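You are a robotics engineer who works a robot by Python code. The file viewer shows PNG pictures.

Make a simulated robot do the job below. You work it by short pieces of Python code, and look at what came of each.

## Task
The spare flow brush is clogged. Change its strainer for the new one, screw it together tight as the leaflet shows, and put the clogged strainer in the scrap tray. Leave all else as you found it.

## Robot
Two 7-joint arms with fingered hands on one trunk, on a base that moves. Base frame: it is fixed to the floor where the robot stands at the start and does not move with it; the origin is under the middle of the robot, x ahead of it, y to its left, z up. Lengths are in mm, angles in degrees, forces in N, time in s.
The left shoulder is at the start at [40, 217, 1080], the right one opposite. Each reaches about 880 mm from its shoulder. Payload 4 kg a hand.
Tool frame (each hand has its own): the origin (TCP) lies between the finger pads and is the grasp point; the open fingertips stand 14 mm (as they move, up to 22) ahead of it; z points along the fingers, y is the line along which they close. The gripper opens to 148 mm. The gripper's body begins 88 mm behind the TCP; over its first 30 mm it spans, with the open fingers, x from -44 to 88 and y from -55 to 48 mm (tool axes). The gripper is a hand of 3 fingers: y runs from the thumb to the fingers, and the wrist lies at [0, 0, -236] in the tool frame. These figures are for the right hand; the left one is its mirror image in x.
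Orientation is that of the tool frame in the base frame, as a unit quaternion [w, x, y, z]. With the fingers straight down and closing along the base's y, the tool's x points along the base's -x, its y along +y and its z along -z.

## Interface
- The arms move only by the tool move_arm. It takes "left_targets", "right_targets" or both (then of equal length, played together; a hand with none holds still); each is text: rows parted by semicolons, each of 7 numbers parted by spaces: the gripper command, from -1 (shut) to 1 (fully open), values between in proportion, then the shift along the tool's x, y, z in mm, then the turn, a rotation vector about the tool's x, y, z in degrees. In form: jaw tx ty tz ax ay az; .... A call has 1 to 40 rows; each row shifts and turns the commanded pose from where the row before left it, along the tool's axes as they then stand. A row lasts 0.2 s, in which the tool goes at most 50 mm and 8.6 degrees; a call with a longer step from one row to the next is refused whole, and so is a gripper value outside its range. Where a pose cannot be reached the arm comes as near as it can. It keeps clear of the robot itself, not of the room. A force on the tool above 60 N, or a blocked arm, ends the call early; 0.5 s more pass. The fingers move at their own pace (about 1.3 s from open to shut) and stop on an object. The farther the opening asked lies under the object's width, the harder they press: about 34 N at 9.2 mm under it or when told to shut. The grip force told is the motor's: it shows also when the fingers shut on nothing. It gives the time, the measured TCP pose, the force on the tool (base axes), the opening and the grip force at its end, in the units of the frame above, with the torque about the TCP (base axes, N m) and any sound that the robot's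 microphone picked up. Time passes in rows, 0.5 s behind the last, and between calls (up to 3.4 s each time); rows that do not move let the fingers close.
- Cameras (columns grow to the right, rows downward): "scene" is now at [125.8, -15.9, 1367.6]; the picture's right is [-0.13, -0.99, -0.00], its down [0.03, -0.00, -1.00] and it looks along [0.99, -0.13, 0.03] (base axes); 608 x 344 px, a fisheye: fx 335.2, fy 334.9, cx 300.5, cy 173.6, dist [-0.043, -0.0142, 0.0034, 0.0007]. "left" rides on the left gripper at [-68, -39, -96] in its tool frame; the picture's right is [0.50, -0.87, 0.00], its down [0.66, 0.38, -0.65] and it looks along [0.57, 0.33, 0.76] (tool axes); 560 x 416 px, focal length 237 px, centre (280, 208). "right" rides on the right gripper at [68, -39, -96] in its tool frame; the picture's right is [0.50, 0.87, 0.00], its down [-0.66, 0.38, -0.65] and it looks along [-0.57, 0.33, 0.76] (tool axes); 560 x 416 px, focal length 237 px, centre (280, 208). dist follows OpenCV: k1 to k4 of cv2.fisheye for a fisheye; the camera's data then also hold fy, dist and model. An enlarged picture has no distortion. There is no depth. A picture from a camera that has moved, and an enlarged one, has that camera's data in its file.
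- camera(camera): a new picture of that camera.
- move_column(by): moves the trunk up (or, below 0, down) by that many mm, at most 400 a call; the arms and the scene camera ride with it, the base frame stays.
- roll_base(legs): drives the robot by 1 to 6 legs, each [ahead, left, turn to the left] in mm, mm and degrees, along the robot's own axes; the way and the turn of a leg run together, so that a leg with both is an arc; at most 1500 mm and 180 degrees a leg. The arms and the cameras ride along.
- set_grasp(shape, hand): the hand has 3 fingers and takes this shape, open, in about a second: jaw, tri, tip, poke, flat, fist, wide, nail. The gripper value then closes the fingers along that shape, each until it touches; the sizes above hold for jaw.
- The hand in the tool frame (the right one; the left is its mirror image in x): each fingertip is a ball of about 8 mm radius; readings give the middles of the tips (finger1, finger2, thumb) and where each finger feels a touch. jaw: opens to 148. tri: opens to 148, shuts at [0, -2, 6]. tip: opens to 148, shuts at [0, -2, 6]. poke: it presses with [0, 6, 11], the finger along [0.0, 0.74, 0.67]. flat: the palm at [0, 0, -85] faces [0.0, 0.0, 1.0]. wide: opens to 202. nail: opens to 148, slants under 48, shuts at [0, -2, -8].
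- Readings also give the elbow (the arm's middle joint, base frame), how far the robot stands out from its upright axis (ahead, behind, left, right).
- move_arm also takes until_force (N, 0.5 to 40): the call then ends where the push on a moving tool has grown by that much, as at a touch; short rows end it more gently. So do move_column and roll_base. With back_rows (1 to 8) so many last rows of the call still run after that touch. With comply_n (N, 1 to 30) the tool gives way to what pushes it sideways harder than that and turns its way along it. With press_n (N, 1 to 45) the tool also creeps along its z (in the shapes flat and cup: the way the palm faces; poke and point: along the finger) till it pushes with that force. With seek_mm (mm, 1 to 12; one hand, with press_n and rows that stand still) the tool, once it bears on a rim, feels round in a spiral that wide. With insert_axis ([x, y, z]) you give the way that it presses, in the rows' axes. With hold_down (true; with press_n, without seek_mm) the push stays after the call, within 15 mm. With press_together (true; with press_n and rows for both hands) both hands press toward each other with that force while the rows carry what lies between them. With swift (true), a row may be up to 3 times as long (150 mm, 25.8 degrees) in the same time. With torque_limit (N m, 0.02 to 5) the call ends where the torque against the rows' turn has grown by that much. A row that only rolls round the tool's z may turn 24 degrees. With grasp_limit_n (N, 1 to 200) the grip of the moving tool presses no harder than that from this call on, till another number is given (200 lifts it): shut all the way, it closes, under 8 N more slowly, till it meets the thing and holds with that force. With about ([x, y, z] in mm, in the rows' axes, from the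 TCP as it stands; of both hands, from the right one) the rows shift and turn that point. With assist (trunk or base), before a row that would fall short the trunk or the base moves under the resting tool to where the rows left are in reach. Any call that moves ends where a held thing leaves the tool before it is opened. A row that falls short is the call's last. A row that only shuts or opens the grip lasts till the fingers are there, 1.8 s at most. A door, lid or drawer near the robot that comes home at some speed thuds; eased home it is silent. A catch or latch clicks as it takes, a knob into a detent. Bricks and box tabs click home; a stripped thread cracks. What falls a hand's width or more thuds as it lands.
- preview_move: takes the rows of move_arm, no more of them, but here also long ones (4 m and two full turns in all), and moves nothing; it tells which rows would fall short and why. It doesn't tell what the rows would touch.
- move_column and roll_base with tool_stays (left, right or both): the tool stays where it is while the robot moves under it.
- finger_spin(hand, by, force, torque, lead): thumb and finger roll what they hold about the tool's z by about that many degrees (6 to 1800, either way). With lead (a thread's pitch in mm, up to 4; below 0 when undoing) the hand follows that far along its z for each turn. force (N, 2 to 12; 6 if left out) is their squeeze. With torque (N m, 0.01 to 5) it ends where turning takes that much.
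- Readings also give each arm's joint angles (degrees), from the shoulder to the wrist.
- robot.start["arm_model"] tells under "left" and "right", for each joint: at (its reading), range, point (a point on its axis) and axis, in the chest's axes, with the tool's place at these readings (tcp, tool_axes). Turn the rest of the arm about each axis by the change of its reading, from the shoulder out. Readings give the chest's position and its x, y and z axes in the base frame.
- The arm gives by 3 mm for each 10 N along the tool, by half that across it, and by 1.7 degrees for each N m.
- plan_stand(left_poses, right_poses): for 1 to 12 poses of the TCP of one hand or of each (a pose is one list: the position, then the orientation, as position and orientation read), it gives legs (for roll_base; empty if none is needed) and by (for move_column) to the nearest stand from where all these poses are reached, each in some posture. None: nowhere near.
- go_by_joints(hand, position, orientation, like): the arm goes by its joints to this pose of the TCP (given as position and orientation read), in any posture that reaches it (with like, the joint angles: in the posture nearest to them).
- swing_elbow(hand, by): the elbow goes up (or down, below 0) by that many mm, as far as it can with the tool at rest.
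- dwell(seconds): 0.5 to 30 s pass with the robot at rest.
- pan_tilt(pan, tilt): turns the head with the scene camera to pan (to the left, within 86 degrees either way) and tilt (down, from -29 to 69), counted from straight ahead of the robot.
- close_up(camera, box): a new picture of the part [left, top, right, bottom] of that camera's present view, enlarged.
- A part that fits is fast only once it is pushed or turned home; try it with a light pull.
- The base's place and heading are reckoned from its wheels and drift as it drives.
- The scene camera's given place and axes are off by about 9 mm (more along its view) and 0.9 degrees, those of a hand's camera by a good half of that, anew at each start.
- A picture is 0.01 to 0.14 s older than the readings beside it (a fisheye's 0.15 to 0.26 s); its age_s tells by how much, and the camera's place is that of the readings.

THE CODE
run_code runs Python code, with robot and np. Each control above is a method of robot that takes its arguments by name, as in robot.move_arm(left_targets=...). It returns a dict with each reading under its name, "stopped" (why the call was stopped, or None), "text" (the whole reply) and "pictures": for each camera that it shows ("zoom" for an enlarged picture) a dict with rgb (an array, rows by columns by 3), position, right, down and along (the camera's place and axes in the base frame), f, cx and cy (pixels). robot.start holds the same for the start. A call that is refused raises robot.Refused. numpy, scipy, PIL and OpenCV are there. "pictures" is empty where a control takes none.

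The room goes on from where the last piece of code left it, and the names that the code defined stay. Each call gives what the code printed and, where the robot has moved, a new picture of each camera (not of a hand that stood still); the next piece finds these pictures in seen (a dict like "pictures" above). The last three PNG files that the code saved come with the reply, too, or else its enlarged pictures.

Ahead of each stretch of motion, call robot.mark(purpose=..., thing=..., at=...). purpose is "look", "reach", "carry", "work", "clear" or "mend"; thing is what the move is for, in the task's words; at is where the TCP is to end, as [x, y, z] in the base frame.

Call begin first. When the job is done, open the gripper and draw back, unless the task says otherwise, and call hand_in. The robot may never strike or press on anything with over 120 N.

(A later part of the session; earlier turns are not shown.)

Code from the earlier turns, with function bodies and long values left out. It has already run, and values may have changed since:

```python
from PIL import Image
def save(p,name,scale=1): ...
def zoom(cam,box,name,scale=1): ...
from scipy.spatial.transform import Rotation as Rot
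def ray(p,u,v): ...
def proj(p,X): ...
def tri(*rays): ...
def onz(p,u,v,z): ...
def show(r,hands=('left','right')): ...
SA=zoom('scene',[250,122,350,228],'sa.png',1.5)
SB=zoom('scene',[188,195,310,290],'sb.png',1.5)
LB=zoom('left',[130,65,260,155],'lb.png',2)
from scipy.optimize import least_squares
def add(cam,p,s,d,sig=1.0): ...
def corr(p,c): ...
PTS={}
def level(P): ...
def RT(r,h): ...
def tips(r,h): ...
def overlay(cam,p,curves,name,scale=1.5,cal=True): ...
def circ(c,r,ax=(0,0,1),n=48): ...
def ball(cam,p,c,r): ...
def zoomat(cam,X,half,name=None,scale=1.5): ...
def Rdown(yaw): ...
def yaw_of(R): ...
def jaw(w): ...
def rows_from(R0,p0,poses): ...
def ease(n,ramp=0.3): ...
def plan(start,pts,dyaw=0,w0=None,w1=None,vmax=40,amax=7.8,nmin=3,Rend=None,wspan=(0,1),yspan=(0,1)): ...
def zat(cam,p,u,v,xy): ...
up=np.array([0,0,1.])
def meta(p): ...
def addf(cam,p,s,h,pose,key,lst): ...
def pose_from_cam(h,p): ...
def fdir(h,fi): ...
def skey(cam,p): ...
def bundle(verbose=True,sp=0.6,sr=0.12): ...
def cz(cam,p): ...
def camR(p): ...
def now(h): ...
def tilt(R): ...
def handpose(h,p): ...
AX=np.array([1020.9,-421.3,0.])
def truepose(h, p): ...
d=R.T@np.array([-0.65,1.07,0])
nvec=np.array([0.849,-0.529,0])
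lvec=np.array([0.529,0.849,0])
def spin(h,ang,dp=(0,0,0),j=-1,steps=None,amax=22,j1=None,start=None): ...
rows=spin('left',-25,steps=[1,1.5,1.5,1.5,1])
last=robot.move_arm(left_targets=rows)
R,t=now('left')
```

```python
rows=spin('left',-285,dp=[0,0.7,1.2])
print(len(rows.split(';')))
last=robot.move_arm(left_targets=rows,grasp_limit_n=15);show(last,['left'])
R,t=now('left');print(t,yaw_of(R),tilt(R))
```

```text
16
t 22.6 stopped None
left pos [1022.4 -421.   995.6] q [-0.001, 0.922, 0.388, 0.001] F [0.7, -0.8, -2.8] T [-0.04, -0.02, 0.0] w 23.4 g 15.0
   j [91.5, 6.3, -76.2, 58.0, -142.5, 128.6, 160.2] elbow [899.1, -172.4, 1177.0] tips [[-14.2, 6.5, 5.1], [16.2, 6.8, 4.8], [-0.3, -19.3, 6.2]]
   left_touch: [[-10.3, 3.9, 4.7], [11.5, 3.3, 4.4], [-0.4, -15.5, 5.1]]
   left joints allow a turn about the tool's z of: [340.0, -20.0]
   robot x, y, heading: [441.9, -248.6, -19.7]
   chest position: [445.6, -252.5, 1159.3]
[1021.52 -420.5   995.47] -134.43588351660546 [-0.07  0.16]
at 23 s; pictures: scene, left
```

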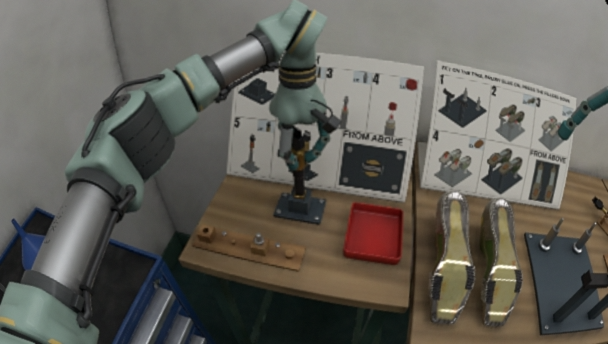

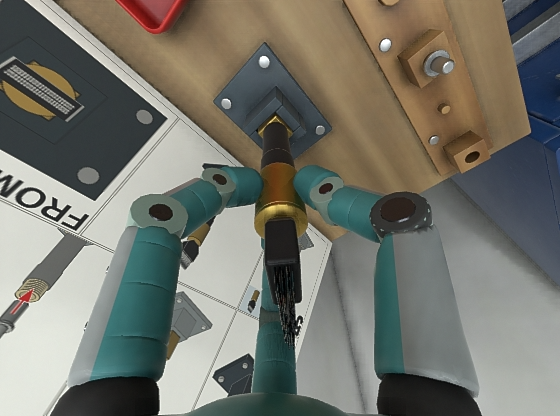

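```python
z=zoom('left',[180,100,380,250],'a.png',2)
SD=zoom('scene',[255,125,345,215],'x.png',1.5)
overlay('scene',SD,[circ(AX+up*z,13.4) for z in (968.5,1005.5)],'b.png')
z=zoom('right',[335,245,395,295],'c.png',2)
```

```text
at 23 s; pictures: x.png, b.png, c.png
```

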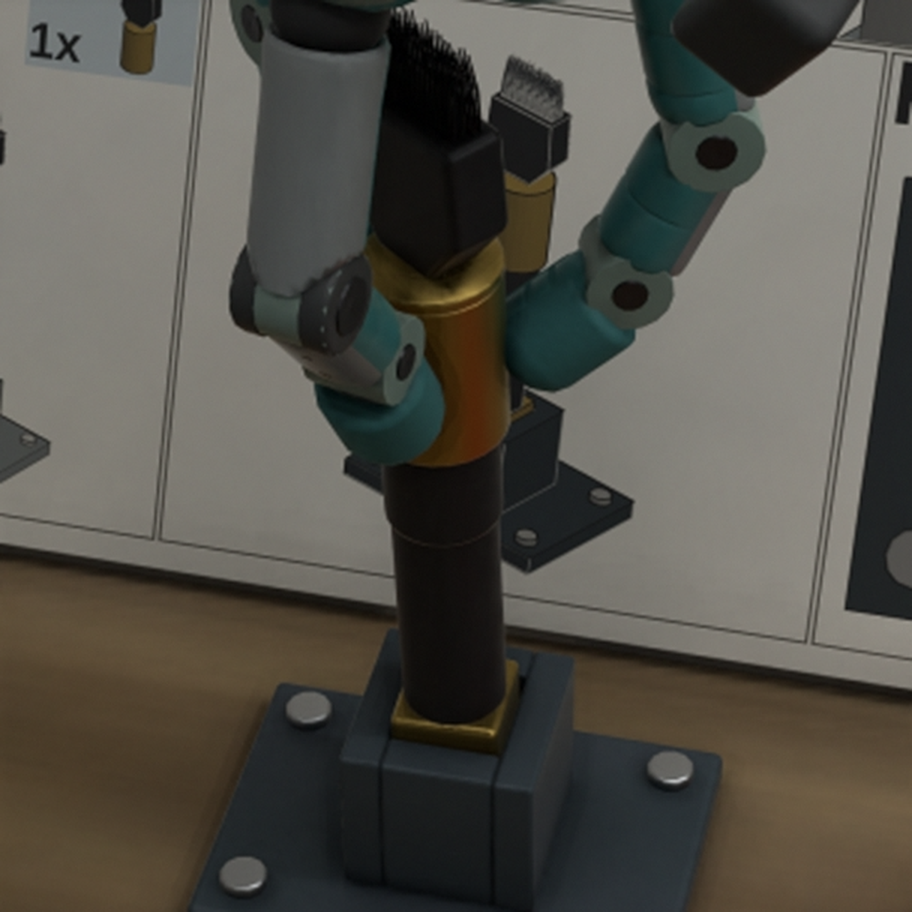

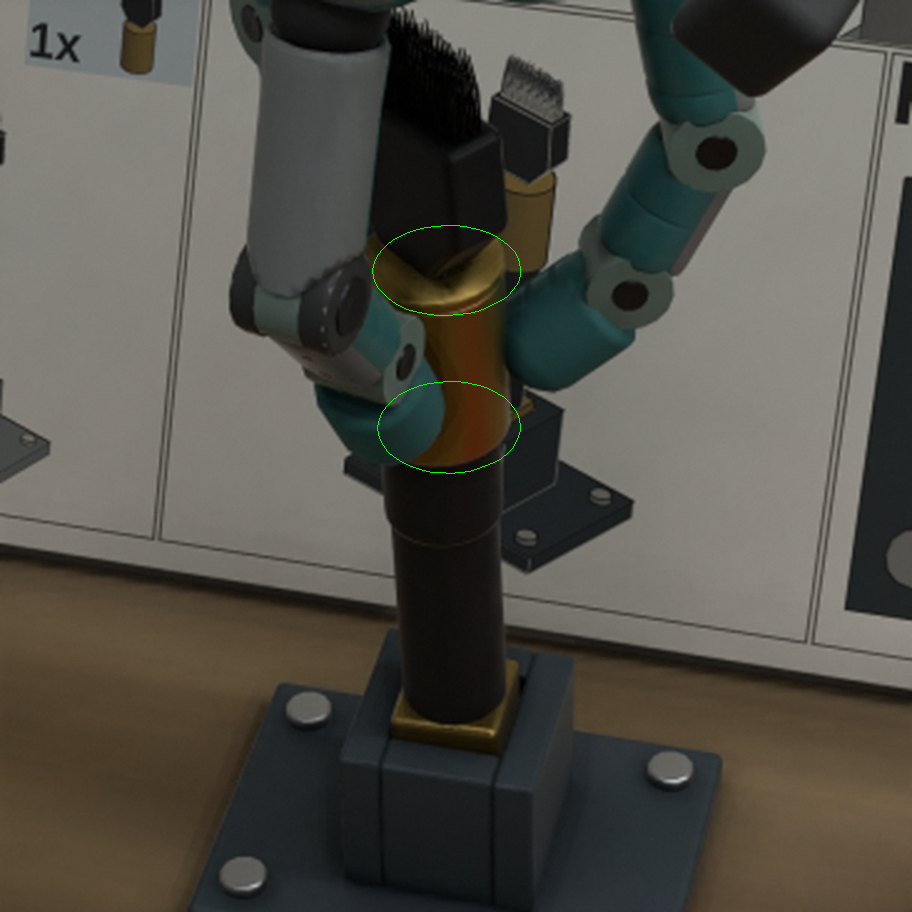

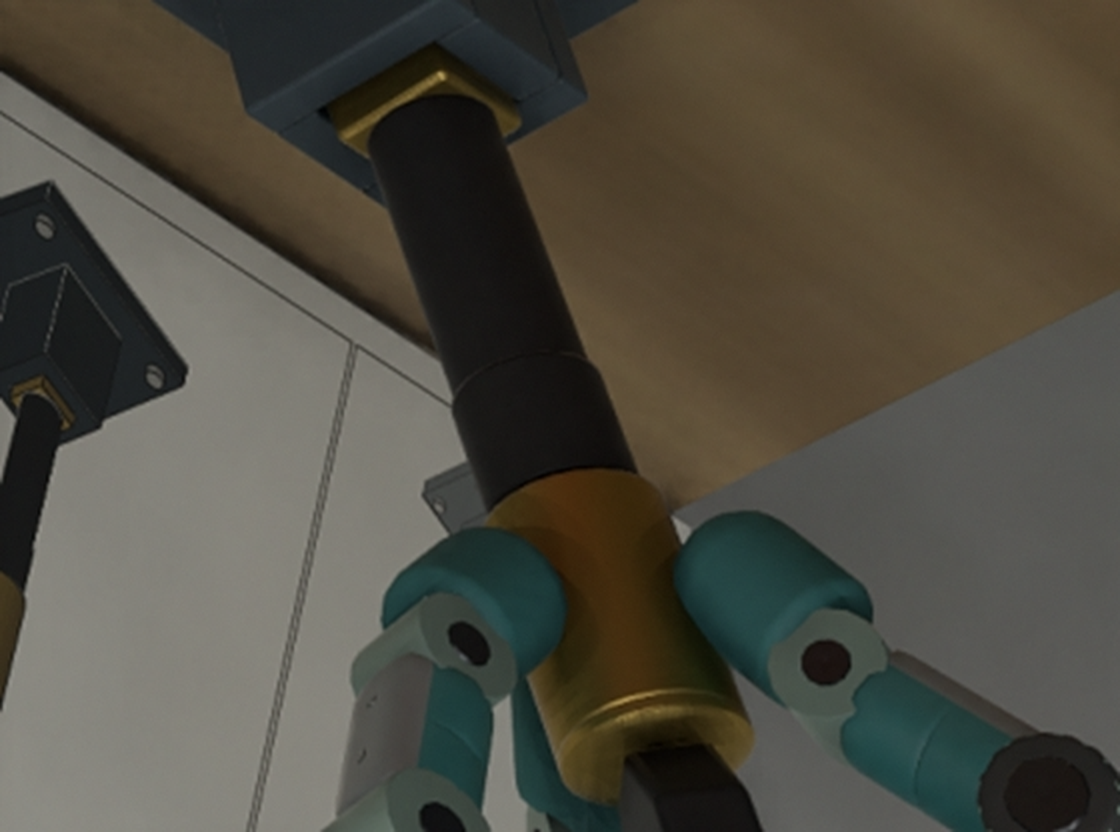

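```python
def est(h,r=None):
    r=r or last
    R,t=now(h);R2,t2=RT(r,h)
    return Rot.from_matrix([R,R,R2]).mean().as_matrix(),0.6*t+0.4*t2
def spin_poses(y0,p0,dy,p1,j0,j1=None,amax=22):
    for n in range(2,60):
        s=ease(n,0.22)
        if np.abs(np.diff(np.r_[0,s*dy])).max()<=amax: break
    j1=j0 if j1 is None else j1
    return [(Rdown(y0+dy*a),np.array(p0)+(np.array(p1)-p0)*a,j0+(j1-j0)*a) for a in s]
AX=np.array([1020.6,-421.9,0.])
st=est('left');y0=yaw_of(st[0]);z0=993.5
ps=[(st[0],st[1],jaw(40))]+spin_poses(y0,st[1],-325,AX+up*z0,jaw(40),jaw(36))
r=robot.move_arm(left_targets=rows_from(*st,ps));show(r,['left']);last=r
st=est('left');y0=yaw_of(st[0]);print(st[1],y0)
ps=[(Rdown(y0),AX+up*z0,-1),(Rdown(y0),AX+up*z0,-1)]+spin_poses(y0,AX+up*z0,325,AX+up*(z0+3),-1)
ps+=[ps[-1]]*2
last=robot.move_arm(left_targets=rows_from(*st,ps),grasp_limit_n=15);show(last,['left'])
print(est('left')[1])
```

```text
t 28.6 stopped None
left pos [1021.2 -422.2  993.5] q [0.001, 0.762, 0.647, 0.002] F [0.5, 0.4, -0.5] T [0.0, 0.04, 0.0] w 35.8 g 0.0
   j [104.4, 6.0, -105.9, 58.3, -103.0, 103.3, -152.4] elbow [892.4, -168.3, 1242.9] tips [[-23.6, 12.7, 6.1], [21.5, 13.7, 6.4], [0.0, -25.7, 6.4]]
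   left joints allow a turn about the tool's z of: [20.0, -340.0]
   robot x, y, heading: [441.9, -248.6, -19.7]
   chest position: [445.2, -252.3, 1159.6]
[1020.62 -422.71  993.44] -99.30500286790338
t 33.2 stopped None
left pos [1020.1 -422.5  995.3] q [0.003, 0.922, 0.387, -0.002] F [0.6, -0.6, -2.5] T [0.01, -0.01, 0.01] w 21.2 g 15.1
   j [92.5, 6.6, -78.4, 58.3, -138.6, 125.9, 162.2] elbow [900.4, -168.5, 1180.5] tips [[-15.0, 8.8, 6.1], [17.4, 9.7, 6.5], [-0.3, -16.2, 5.1]]
   left_mean force: [-0.1, 0.01, -3.04]
   left_touch: [[-10.7, 7.3, 6.2], [13.4, 7.1, 6.6], [1.1, -12.3, 4.4]]
   right_mean force: [-0.04, 0.1, -0.12]
   left joints allow a turn about the tool's z of: [340.0, -20.0]
   robot x, y, heading: [441.9, -248.6, -19.7]
   chest position: [445.5, -252.4, 1159.1]
[1020.34 -422.9   995.88]
at 33 s; pictures: scene
```

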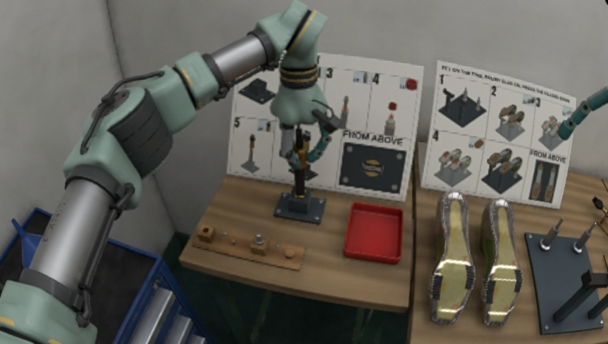

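```python
SD=zoom('scene',[255,125,345,215],'b.png',1.5)
z=zoom('right',[335,245,395,295],'c.png',2)
```

```text
at 33 s; pictures: b.png, c.png
```

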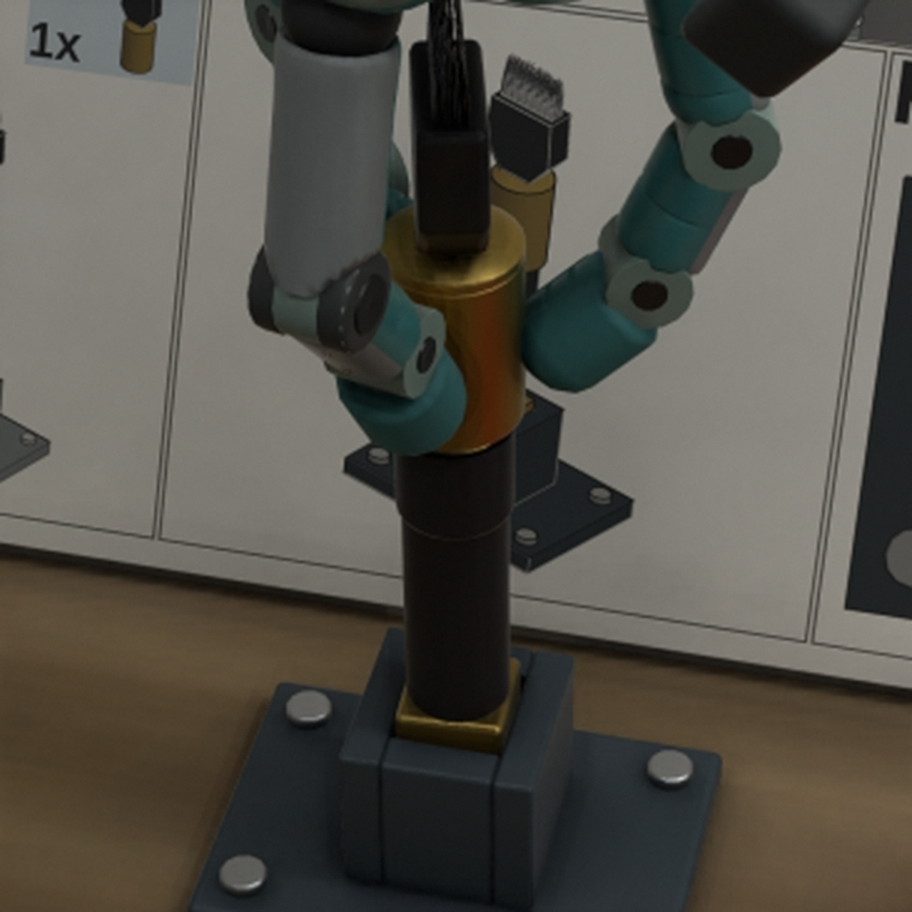

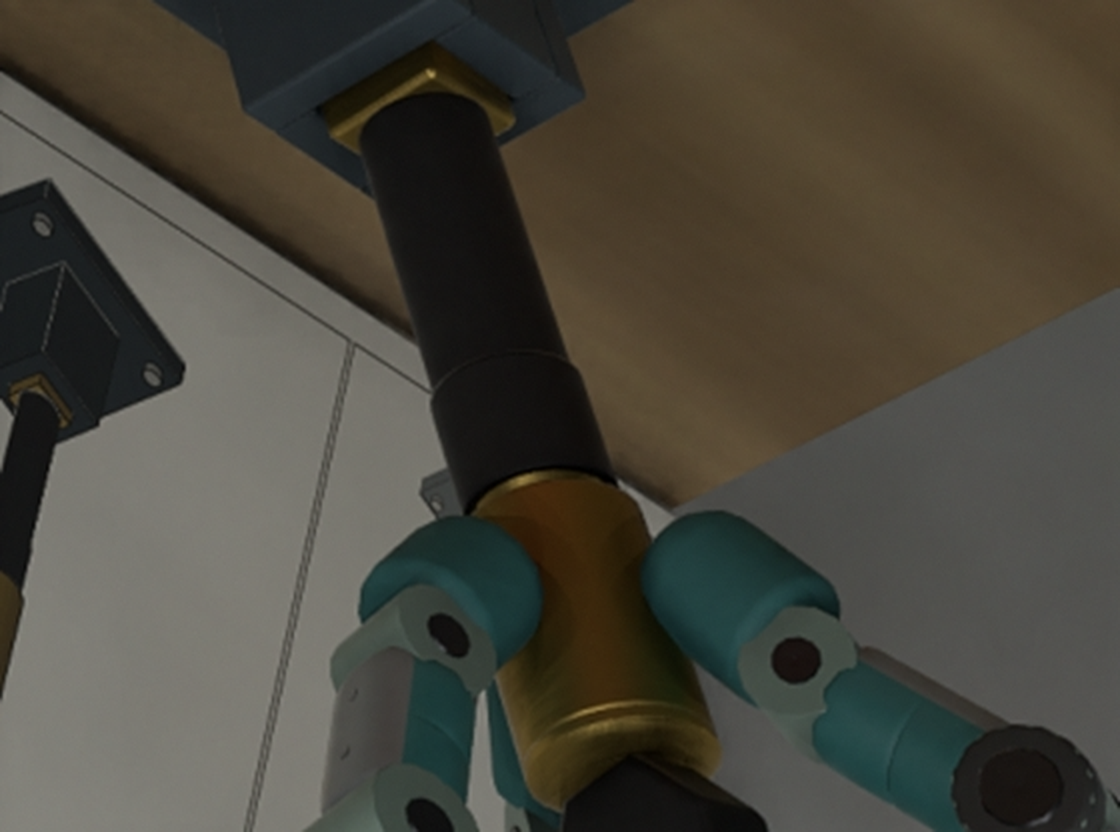

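```python
def undo(z0,rise=3):
    global last
    st=est('left');y0=yaw_of(st[0])
    ps=[(st[0],st[1],jaw(40))]+spin_poses(y0,st[1],-325,AX+up*z0,jaw(40),jaw(36))
    last=robot.move_arm(left_targets=rows_from(*st,ps))
    if last['stopped']: show(last);return
    st=est('left');y0=yaw_of(st[0]);print(st[1],y0)
    ps=[(Rdown(y0),AX+up*z0,-1)]+spin_poses(y0,AX+up*z0,325,AX+up*(z0+rise),-1)
    ps+=[ps[-1]]*2
    last=robot.move_arm(left_targets=rows_from(*st,ps),grasp_limit_n=15);show(last,['left'])
    print(est('left')[1])
undo(995,3.2)
```

```text
[1020.35 -422.07  995.74] -99.15965725817206
t 43.2 stopped None
left pos [1020.6 -421.8  997.3] q [0.0, 0.921, 0.389, 0.0] F [0.0, 0.0, -1.5] T [0.01, -0.02, -0.04] w 21.8 g 15.1
   j [93.8, 6.7, -80.1, 58.2, -136.4, 125.3, 162.7] elbow [902.3, -164.3, 1184.6] tips [[-15.5, 8.8, 6.3], [16.3, 8.4, 6.7], [-0.5, -17.3, 4.8]]
   left_mean force: [0.34, -0.52, -2.5]
   left_touch: [[-11.8, 6.8, 5.5], [11.1, 5.3, 6.8], [1.2, -12.1, 5.4]]
   right_mean force: [0.12, 0.14, 0.21]
   left joints allow a turn about the tool's z of: [340.0, -20.0]
   robot x, y, heading: [441.9, -248.6, -19.7]
   chest position: [445.3, -252.2, 1155.2]
[1020.6  -421.53  997.2 ]
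at 43 s; pictures: scene
```

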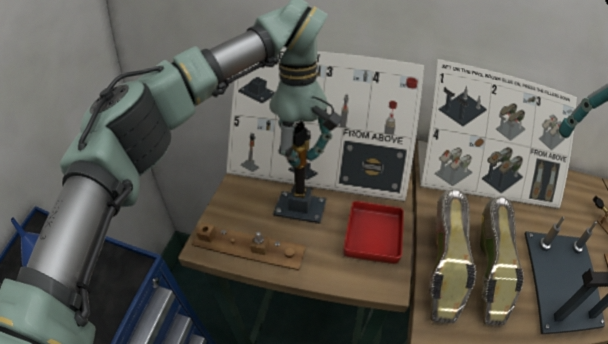

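```python
SD=zoom('scene',[255,125,345,215],'b.png',1.5)
z=zoom('right',[335,245,395,295],'c.png',2)
```

```text
at 43 s; pictures: b.png, c.png
```

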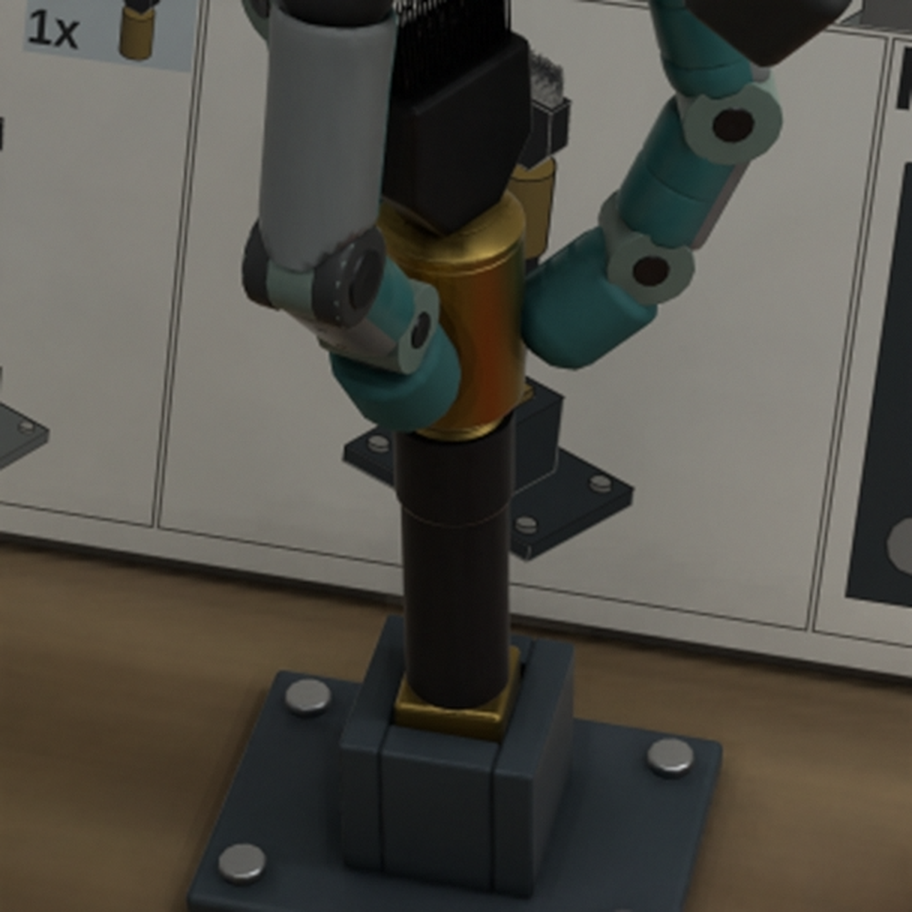

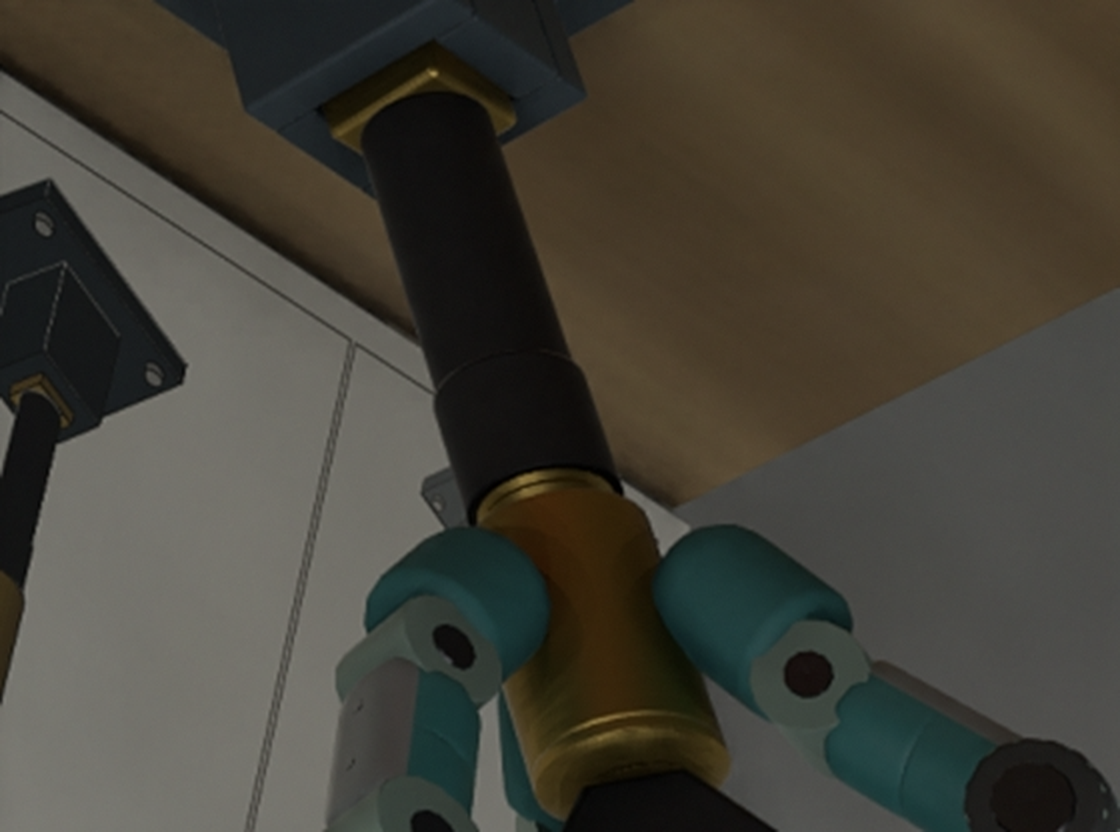

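```python
def front_z(cam,p,u,v,r):
    q=cz(cam,p);dirn=q['position'][:2]-AX[:2];dirn/=np.linalg.norm(dirn)
    return zat(cam,p,u,v,AX[:2]+r*dirn)[2]
print('initial line',front_z('scene',SA,451/1.5,477/1.5,11),'sleeve',front_z('scene',SA,449/1.5,416/1.5,13.4),'screw',onz(cz('scene',SA),271/1.5,757/1.5,860.76))
print('now line',front_z('scene',SD,456/1.5,524/1.5,11),'sleeve',front_z('scene',SD,456/1.5,433/1.5,13.4),'screw',onz(cz('scene',SD),241/1.5,861/1.5,860.76))
a=zoomat('scene',AX+up*905,28,'a.png',1.5)
im=Image.fromarray(SA['rgb']).crop((200,330,410,540)).resize((912,912),Image.LANCZOS);im.save('b.png')
```

```text
initial line 948.2898774718203 sleeve 968.2774271964083 screw [1020.81 -374.82  860.76]
now line 950.1622949475446 sleeve 974.5792483790224 screw [1021.16 -375.27  860.76]
at 43 s; pictures: a.png, b.png
```

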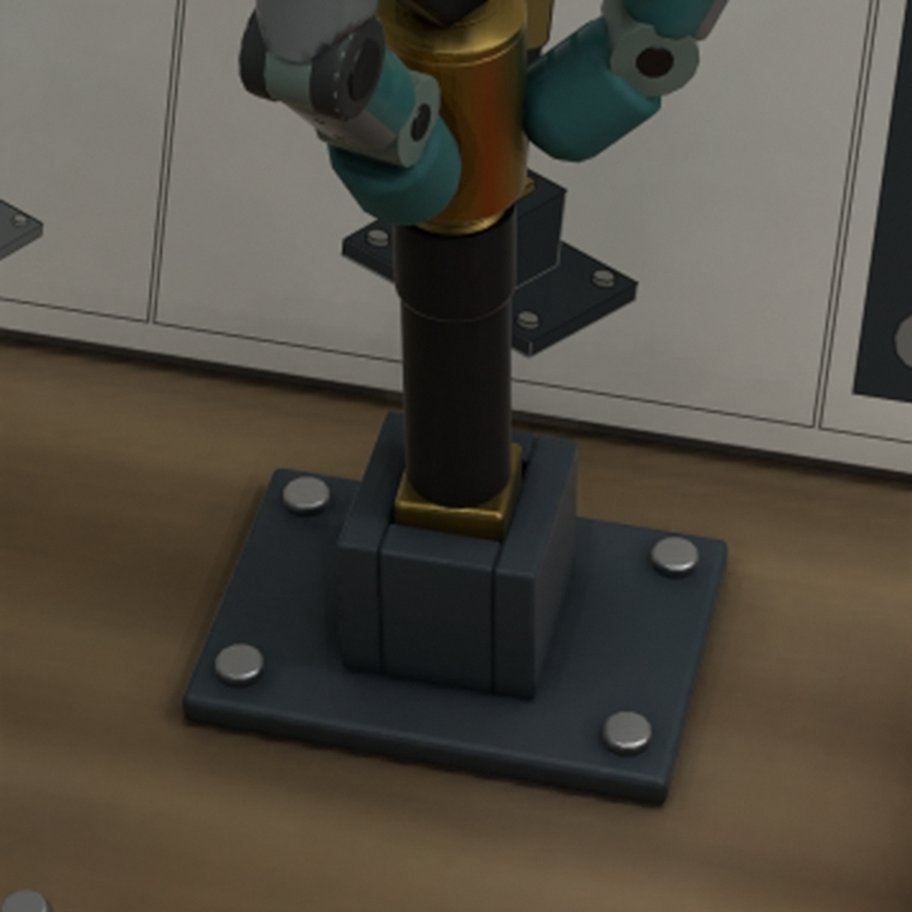

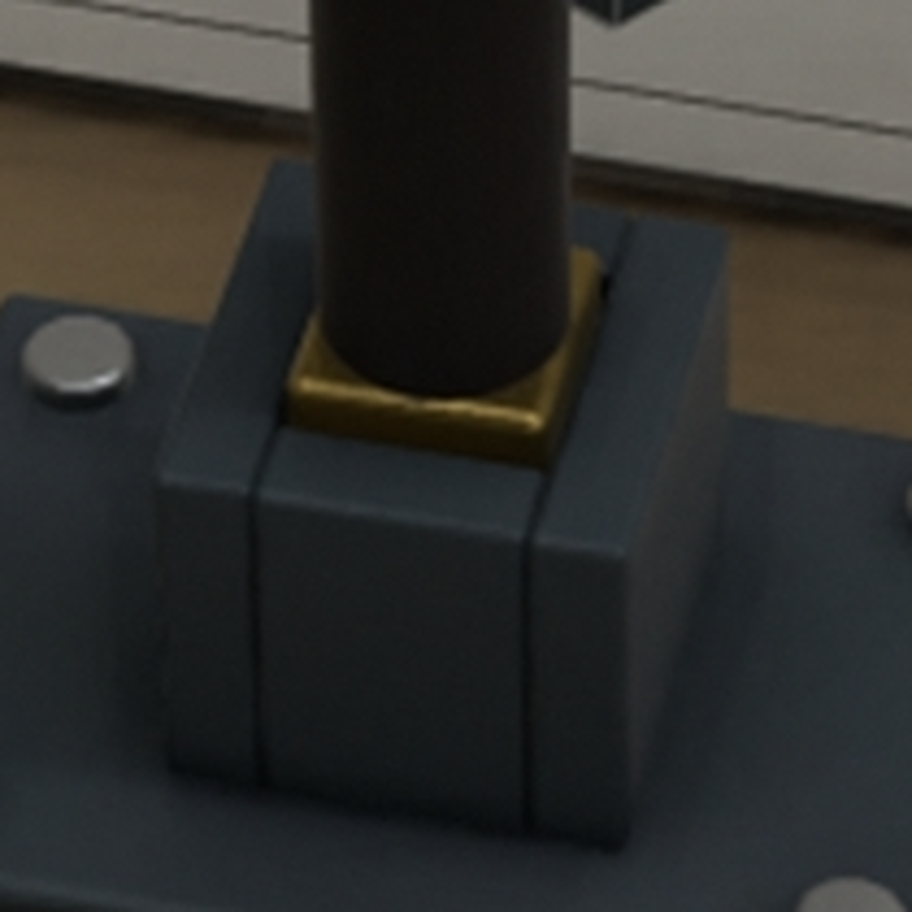

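```python
undo(996.4,3.2)
```

```text
[1020.97 -420.71  995.34] -99.60013929278276
t 53.0 stopped None
left pos [1020.9 -419.9 1001.1] q [-0.001, 0.922, 0.387, -0.002] F [-0.7, -1.0, -1.3] T [-0.03, -0.02, 0.0] w 21.5 g 15.2
   j [93.9, 6.6, -79.5, 57.8, -137.3, 126.4, 161.8] elbow [898.3, -169.2, 1186.8] tips [[-15.2, 9.0, 5.0], [17.2, 8.8, 5.7], [-0.1, -16.4, 5.1]]
   left_mean force: [0.01, -0.39, -0.66]
   left_touch: [[-9.9, 8.2, 5.2], [12.5, 7.1, 5.6], [0.8, -11.0, 5.4]]
   right_mean force: [0.16, -0.19, 0.03]
   left joints allow a turn about the tool's z of: [340.0, -20.0]
   robot x, y, heading: [441.9, -248.6, -19.7]
   chest position: [444.3, -252.8, 1154.4]
[1020.52 -420.33 1000.61]
at 53 s; pictures: scene
```

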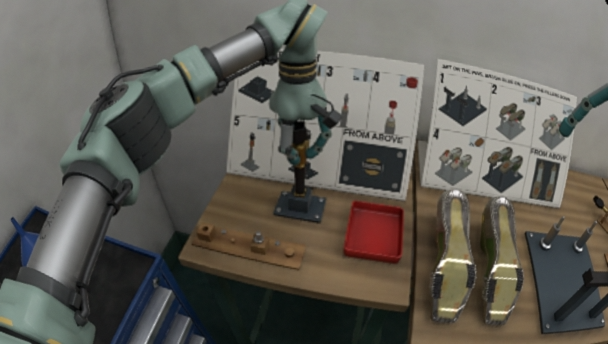

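```python
SD=zoom('scene',[255,125,345,215],'b.png',1.5)
z=zoom('right',[335,245,395,295],'c.png',2)
```

```text
at 53 s; pictures: b.png, c.png
```

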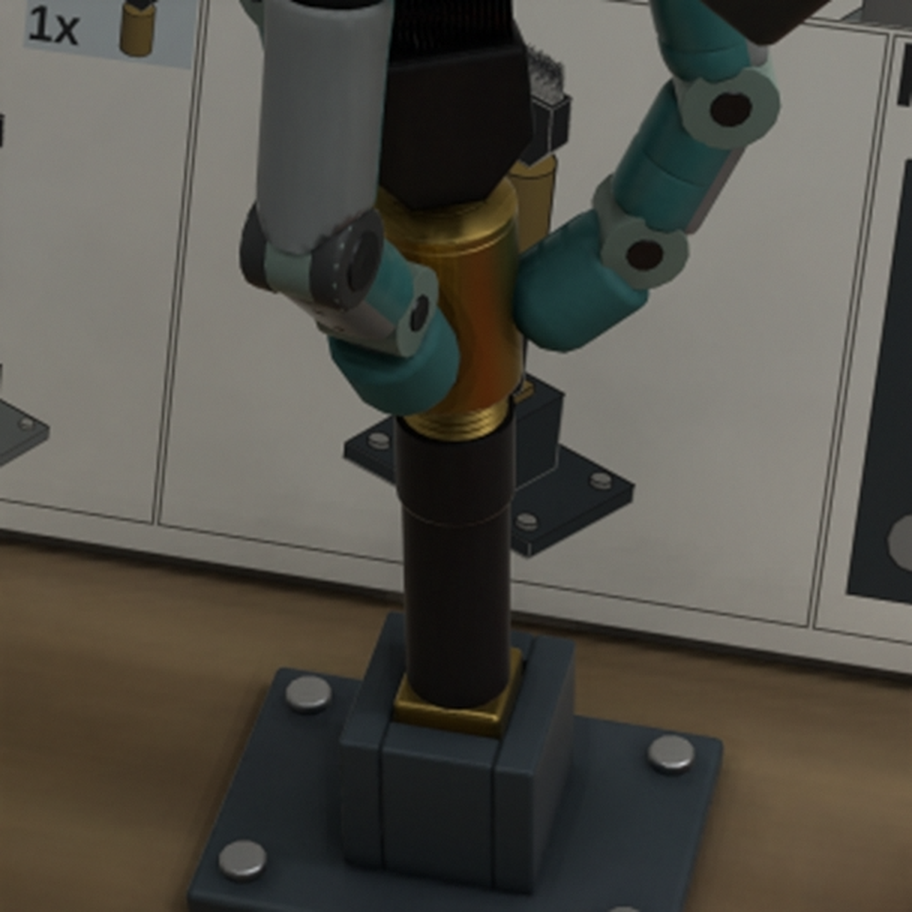

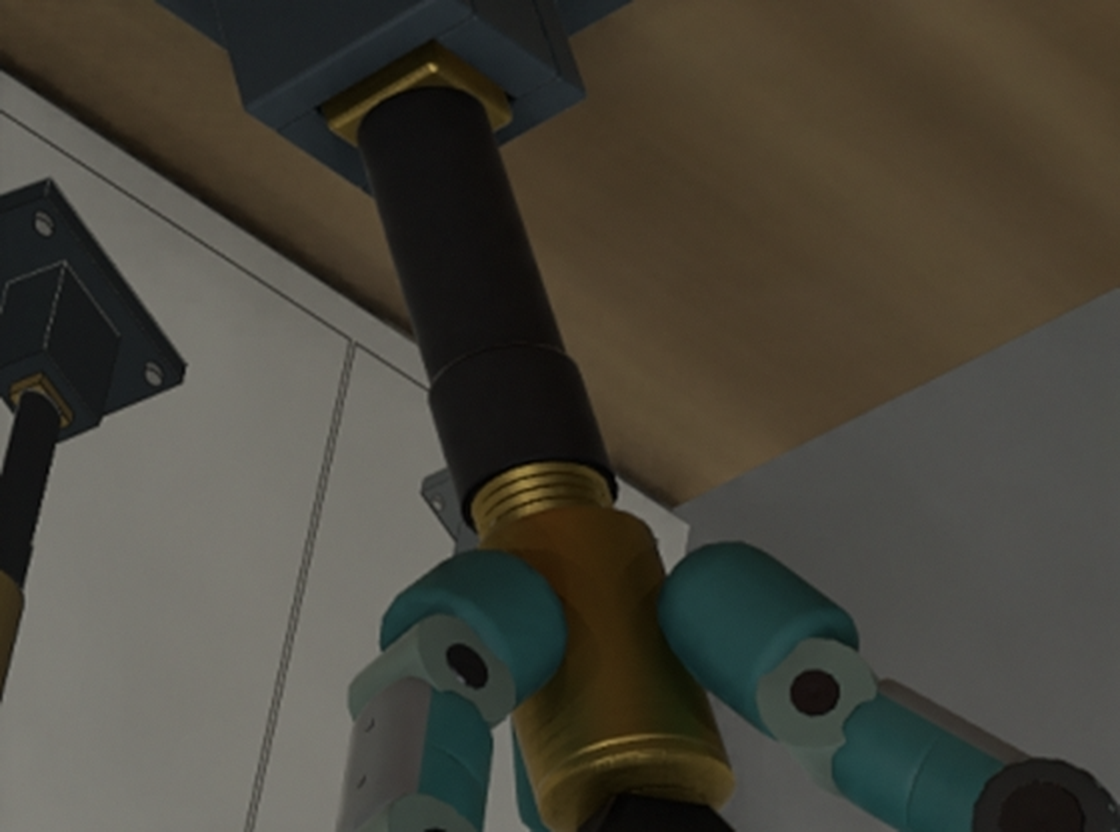

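```python
HEADREF=zoom('left',[180,130,380,280],'a.png',2)
HEADPOSE=est('left');HEADTIPS=last['left_fingertips'];print(HEADPOSE[1],yaw_of(HEADPOSE[0]),tilt(HEADPOSE[0]))
sr=est('right');print(sr[1],yaw_of(sr[0]))
sl=est('left')
pl=plan(sl,[sl[1]+[0,0,45],[1030,-300,1075],[1035,-40,1075]],w0=0,w1=0)
print(robot.preview_move(left_targets=rows_from(*sl,pl))['text'])
# block corners, board height
for nm,p,s,pts in (('newblock',LB,2,[(570,411),(689,371),(751,497)]),('emptyblock',LB,2,[(115,570),(221,532),(294,647)])):
    c=[onz(cz('left',p),u/s,v/s,877.7) for u,v in pts];print(nm,[(round((a-PTS['peg'])@nvec,1),round((a-PTS['peg'])@lvec,1)) for a in c])
print('block foot',zat('scene',SB,594/1.5,517/1.5,onz(cz('scene',SB),591/1.5,474/1.5,877.7)))
print('peg foot',zat('scene',SB,368/1.5,442/1.5,PTS['peg']-3.5*nvec))
print('flange front',zat('scene',SB,551/1.5,428/1.5,PTS['new']-8.3*nvec))
for n in PTS: print(n,round(PTS[n]@nvec,1),round(PTS[n]@lvec,1),round(PTS[n][2],1))
```

```text
[1020.52 -420.33 1000.61] -134.4146225631162 [-0.23  0.12]
[ 635.2  -702.33 1201.89] -19.63322212978189
every row is in reach
left fingertips at the last pose, as now bent (base frame): [[1031.0, -58.0, 1069.0], [1055.0, -36.0, 1068.0], [1024.0, -29.0, 1069.0]]
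newblock [(np.float64(13.6), np.float64(-42.1)), (np.float64(13.4), np.float64(-69.6)), (np.float64(-13.8), np.float64(-69.7))]
emptyblock [(np.float64(13.5), np.float64(70.5)), (np.float64(13.7), np.float64(43.1)), (np.float64(-13.4), np.float64(43.8))]
block foot [ 920.67 -320.53  859.02]
peg foot [ 966.3  -267.74  856.27]
flange front [ 932.66 -314.11  884.96]
PEG 965.3 171.6 863.7
bL 983.3 312.5 858.3
bR 983.2 200.7 858.3
hole 965.3 341.6 877.7
new 965.3 228.7 901.6
peg 965.2 284.4 863.4
sBL 1114.7 221.6 860.8
sBR 1114.7 141.8 860.8
sFL 1064.8 221.6 860.8
sFR 1064.7 141.8 860.8
at 53 s; pictures: scene, a.png
```

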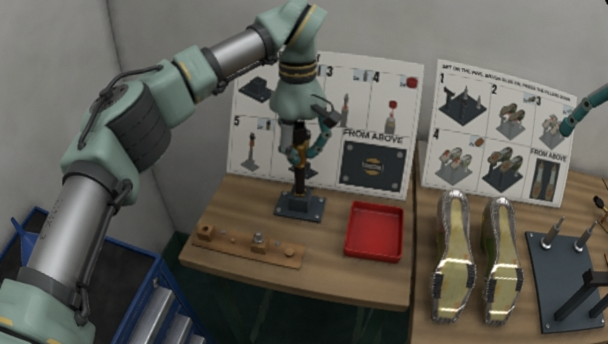

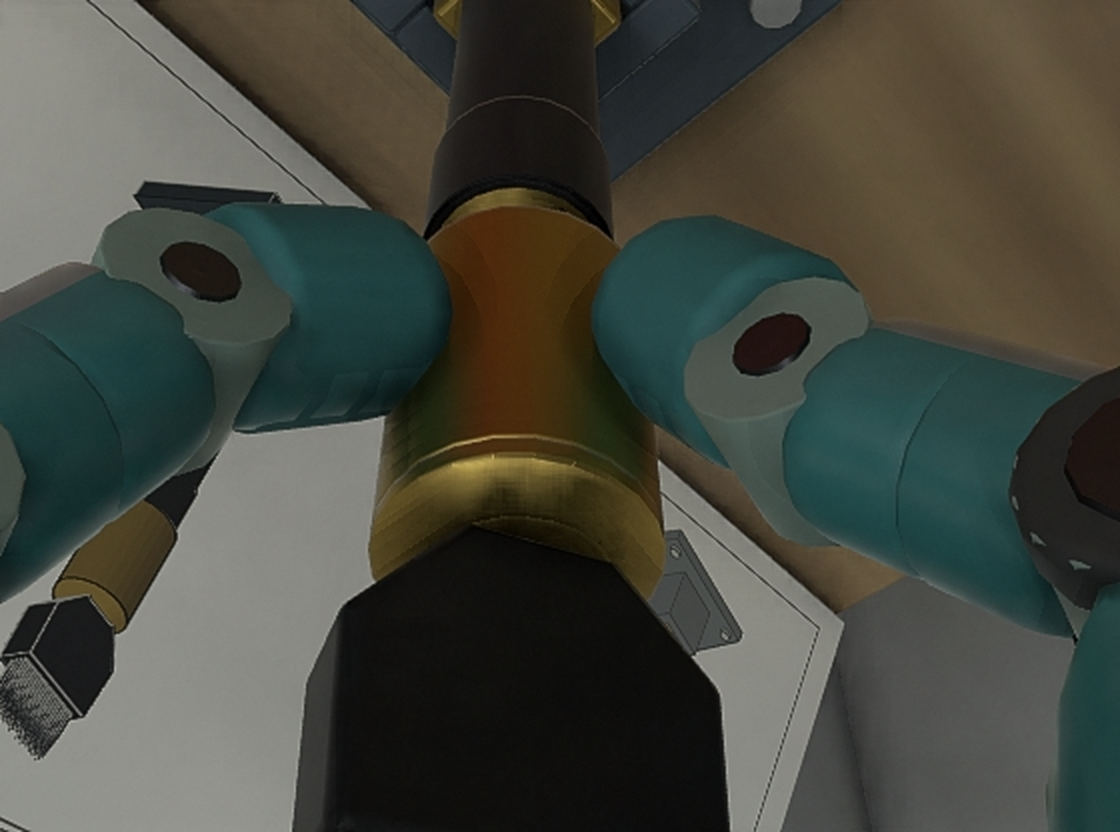

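```python
robot.mark(purpose="carry", thing="the brush head, off the barrel", at=[1020,-421,1042])
sl=est('left')
pl=plan(sl,[sl[1]-1.0*lvec+up*8,sl[1]-1.0*lvec+up*42],w0=0,w1=0,vmax=10)
last=robot.move_arm(left_targets=rows_from(*sl,pl));show(last,['left'])
```

```text
t 54.9 stopped None
left pos [1018.3 -423.8 1043.1] q [0.001, 0.922, 0.387, 0.002] F [0.2, 0.9, -0.4] T [0.01, -0.01, 0.01] w 22.0 g 14.9
   j [98.8, 5.5, -80.5, 55.0, -135.7, 129.5, 158.8] elbow [894.0, -176.1, 1218.5] tips [[-15.2, 9.0, 5.0], [16.5, 9.9, 5.8], [0.3, -15.7, 4.9]]
   left_touch: [[-11.0, 8.0, 4.5], [12.4, 7.9, 4.7], [1.3, -10.1, 4.9]]
   left joints allow a turn about the tool's z of: [340.0, -20.0]
   robot x, y, heading: [441.9, -248.6, -19.7]
   chest position: [444.2, -252.8, 1154.4]
at 55 s; pictures: scene, left
```

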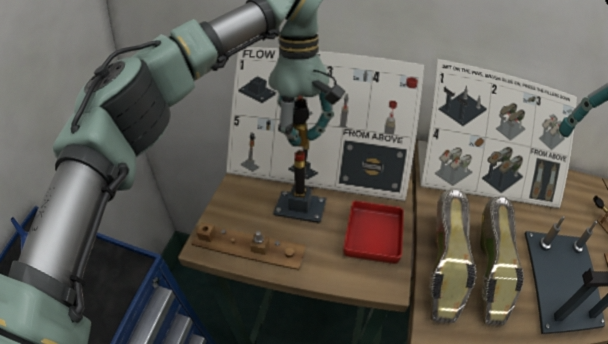

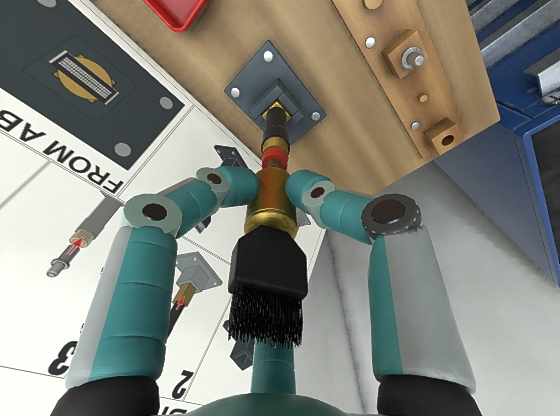

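```python
SE=zoomat('scene',AX+up*990,28,'a.png',1.5)
LH=zoomat('left',AX+up*985,50,'b.png',2)
RH=zoomat('right',AX+up*990,25,'c.png',2)
```

```text
at 55 s; pictures: a.png, b.png, c.png
```

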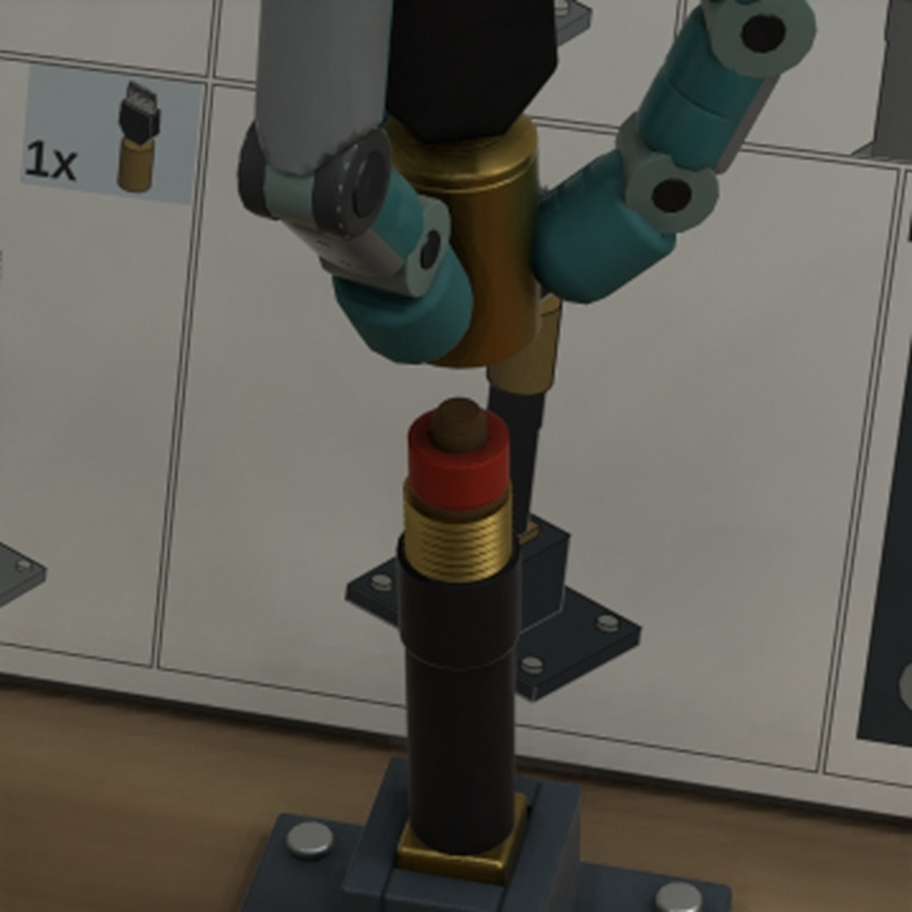

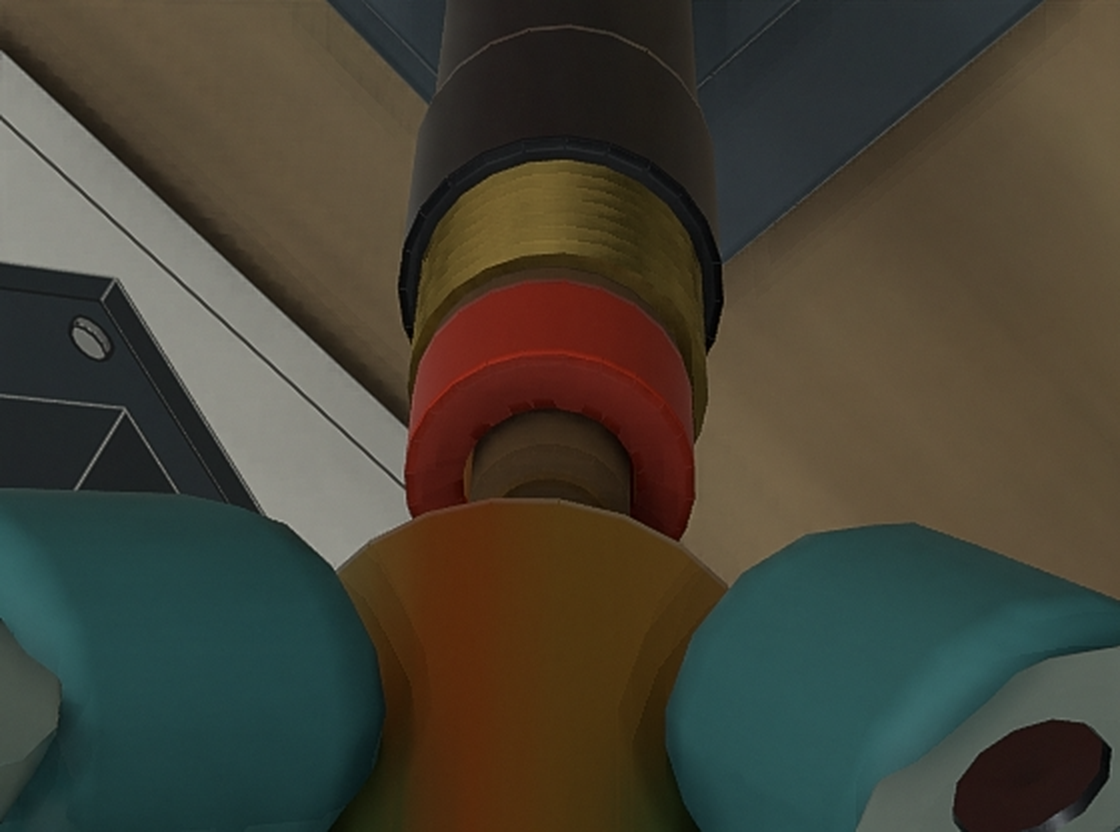

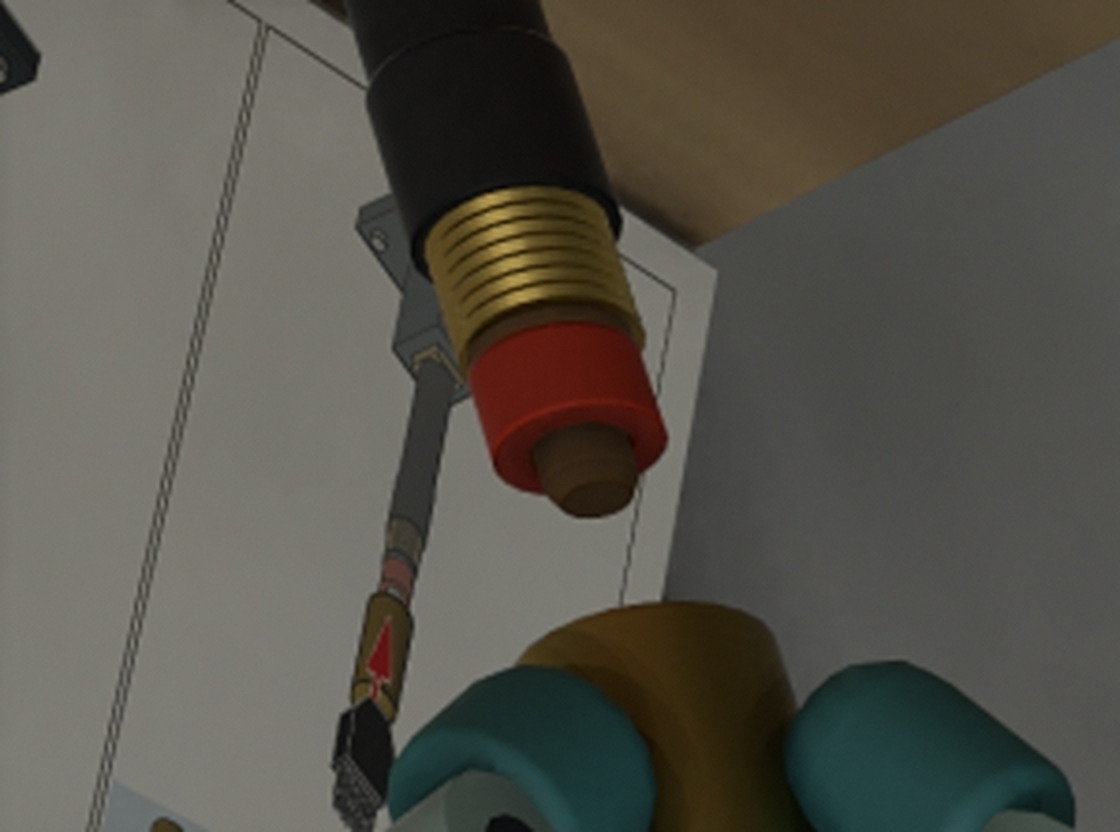

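```python
def fitcirc(obs,c0,r0,fix=(),w=None):
    # obs: list of (cam,pic,scale,[(u,v)...]); fix: indices of (x,y,z,r) kept
    x0=np.r_[c0,r0].astype(float);free=[i for i in range(4) if i not in fix]
    rays=[ray(cz(c,p),u/s,v/s) for c,p,s,pts in obs for u,v in pts]
    def res(y):
        x=x0.copy();x[free]=y
        return [np.linalg.norm((o+d*(x[2]-o[2])/d[2])[:2]-x[:2])-x[3] for o,d in rays]
    s=least_squares(res,x0[free]);x=x0.copy();x[free]=s.x
    return x,np.round(np.abs(s.fun).max(),2)
ringtop=[('scene',SE,1.5,[(409,436),(509,436),(459,465),(425,458),(494,458)]),('left',LH,2,[(405,475),(696,480),(555,352),(450,385),(655,392)]),('right',RH,2,[(493,458),(668,436),(575,403),(520,422),(635,409)])]
print('ring top',fitcirc(ringtop,AX+up*992,8.5))
for o in ringtop: print(o[0],fitcirc([o],AX+up*993,8.5,fix=(2,)))
x,_=fitcirc(ringtop,AX+up*992,8.5)
A2=np.array([x[0],x[1],0])
print('ring bottom',zat('scene',SE,459/1.5,511/1.5,A2-8.5*np.array([0.96,-0.27,0])))
print('thread top',zat('scene',SE,459/1.5,521/1.5,A2-9.2*np.array([0.96,-0.27,0])))
print('thread bottom',zat('scene',SE,459/1.5,582/1.5,A2-9.2*np.array([0.96,-0.27,0])))
print('stem top',tri(ray(cz('scene',SE),459/1.5,409/1.5),ray(cz('right',RH),593/2,498/2)))
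print('sleeve bottom',zat('scene',SE,463/1.5,367/1.5,A2-13.4*np.array([0.96,-0.27,0])),est('left')[1])
```

```text
ring top (array([1019.54, -422.43,  995.09,    8.94]), np.float64(1.21))
scene (array([1023.18, -423.49,  993.  ,    9.05]), np.float64(0.22))
left (array([1020.99, -422.3 ,  993.  ,    9.14]), np.float64(0.02))
right (array([1021.83, -420.13,  993.  ,    9.09]), np.float64(0.37))
ring bottom [1011.58 -419.53  985.23]
thread top [1010.92 -419.29  983.49]
thread bottom [1010.96 -419.16  969.2 ]
stem top (array([1019.19, -422.25, 1001.23]), [0.6, 0.6])
sleeve bottom [1006.62 -418.99 1020.8 ] [1018.26 -423.06 1042.63]
at 55 s; pictures: none, as the robot has not moved
```

```python
sl=est('left');sr=est('right')
pr=plan(sr,[[850,-570,1150],[995,-440,1080],[1020,-422.3,1035]],dyaw=58-yaw_of(sr[0]),w0=148,w1=36,vmax=48)
pl=plan(sl,[[1016,-380,1056],[1025,-200,1075],[1035,-35,1075]],w0=0,w1=0,nmin=len(pr)-3)
pl+=[pl[-1]]*(len(pr)-len(pl))
print(len(pl),len(pr))
pv=robot.preview_move(left_targets=rows_from(*sl,pl),right_targets=rows_from(*sr,pr));print(pv['text'])
if 'every row is in reach' in pv['text']:
    robot.mark(purpose="reach", thing="the red ring (left hand keeps the brush head aside)", at=[1020,-422,997])
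    last=robot.move_arm(left_targets=rows_from(*sl,pl),right_targets=rows_from(*sr,pr));show(last)
```

```text
15 15
right hand would fall short: row 8, 9, 10, 11, 12, 13, 14 (row 8: joint 2 at its end (1 is at the shoulder); short by 40.0 mm and 6.0 degrees; no clear posture reaches the last pose from here; it does with the base 71.0 mm ahead and 71.0 to the left; it does with the tool turned by [25.0, -16.0, 0.0] degrees about the base axes; with assist the robot looks for a place from which the rows are in reach)
left fingertips at the last pose, as now bent (base frame): [[1033.0, -51.0, 1069.0], [1057.0, -29.0, 1068.0], [1027.0, -23.0, 1069.0]]
right fingertips at the last pose, as now bent (base frame): [[947.0, -460.0, 1031.0], [1022.0, -340.0, 1031.0], [1089.0, -465.0, 1031.0]]
at 55 s; pictures: scene
```

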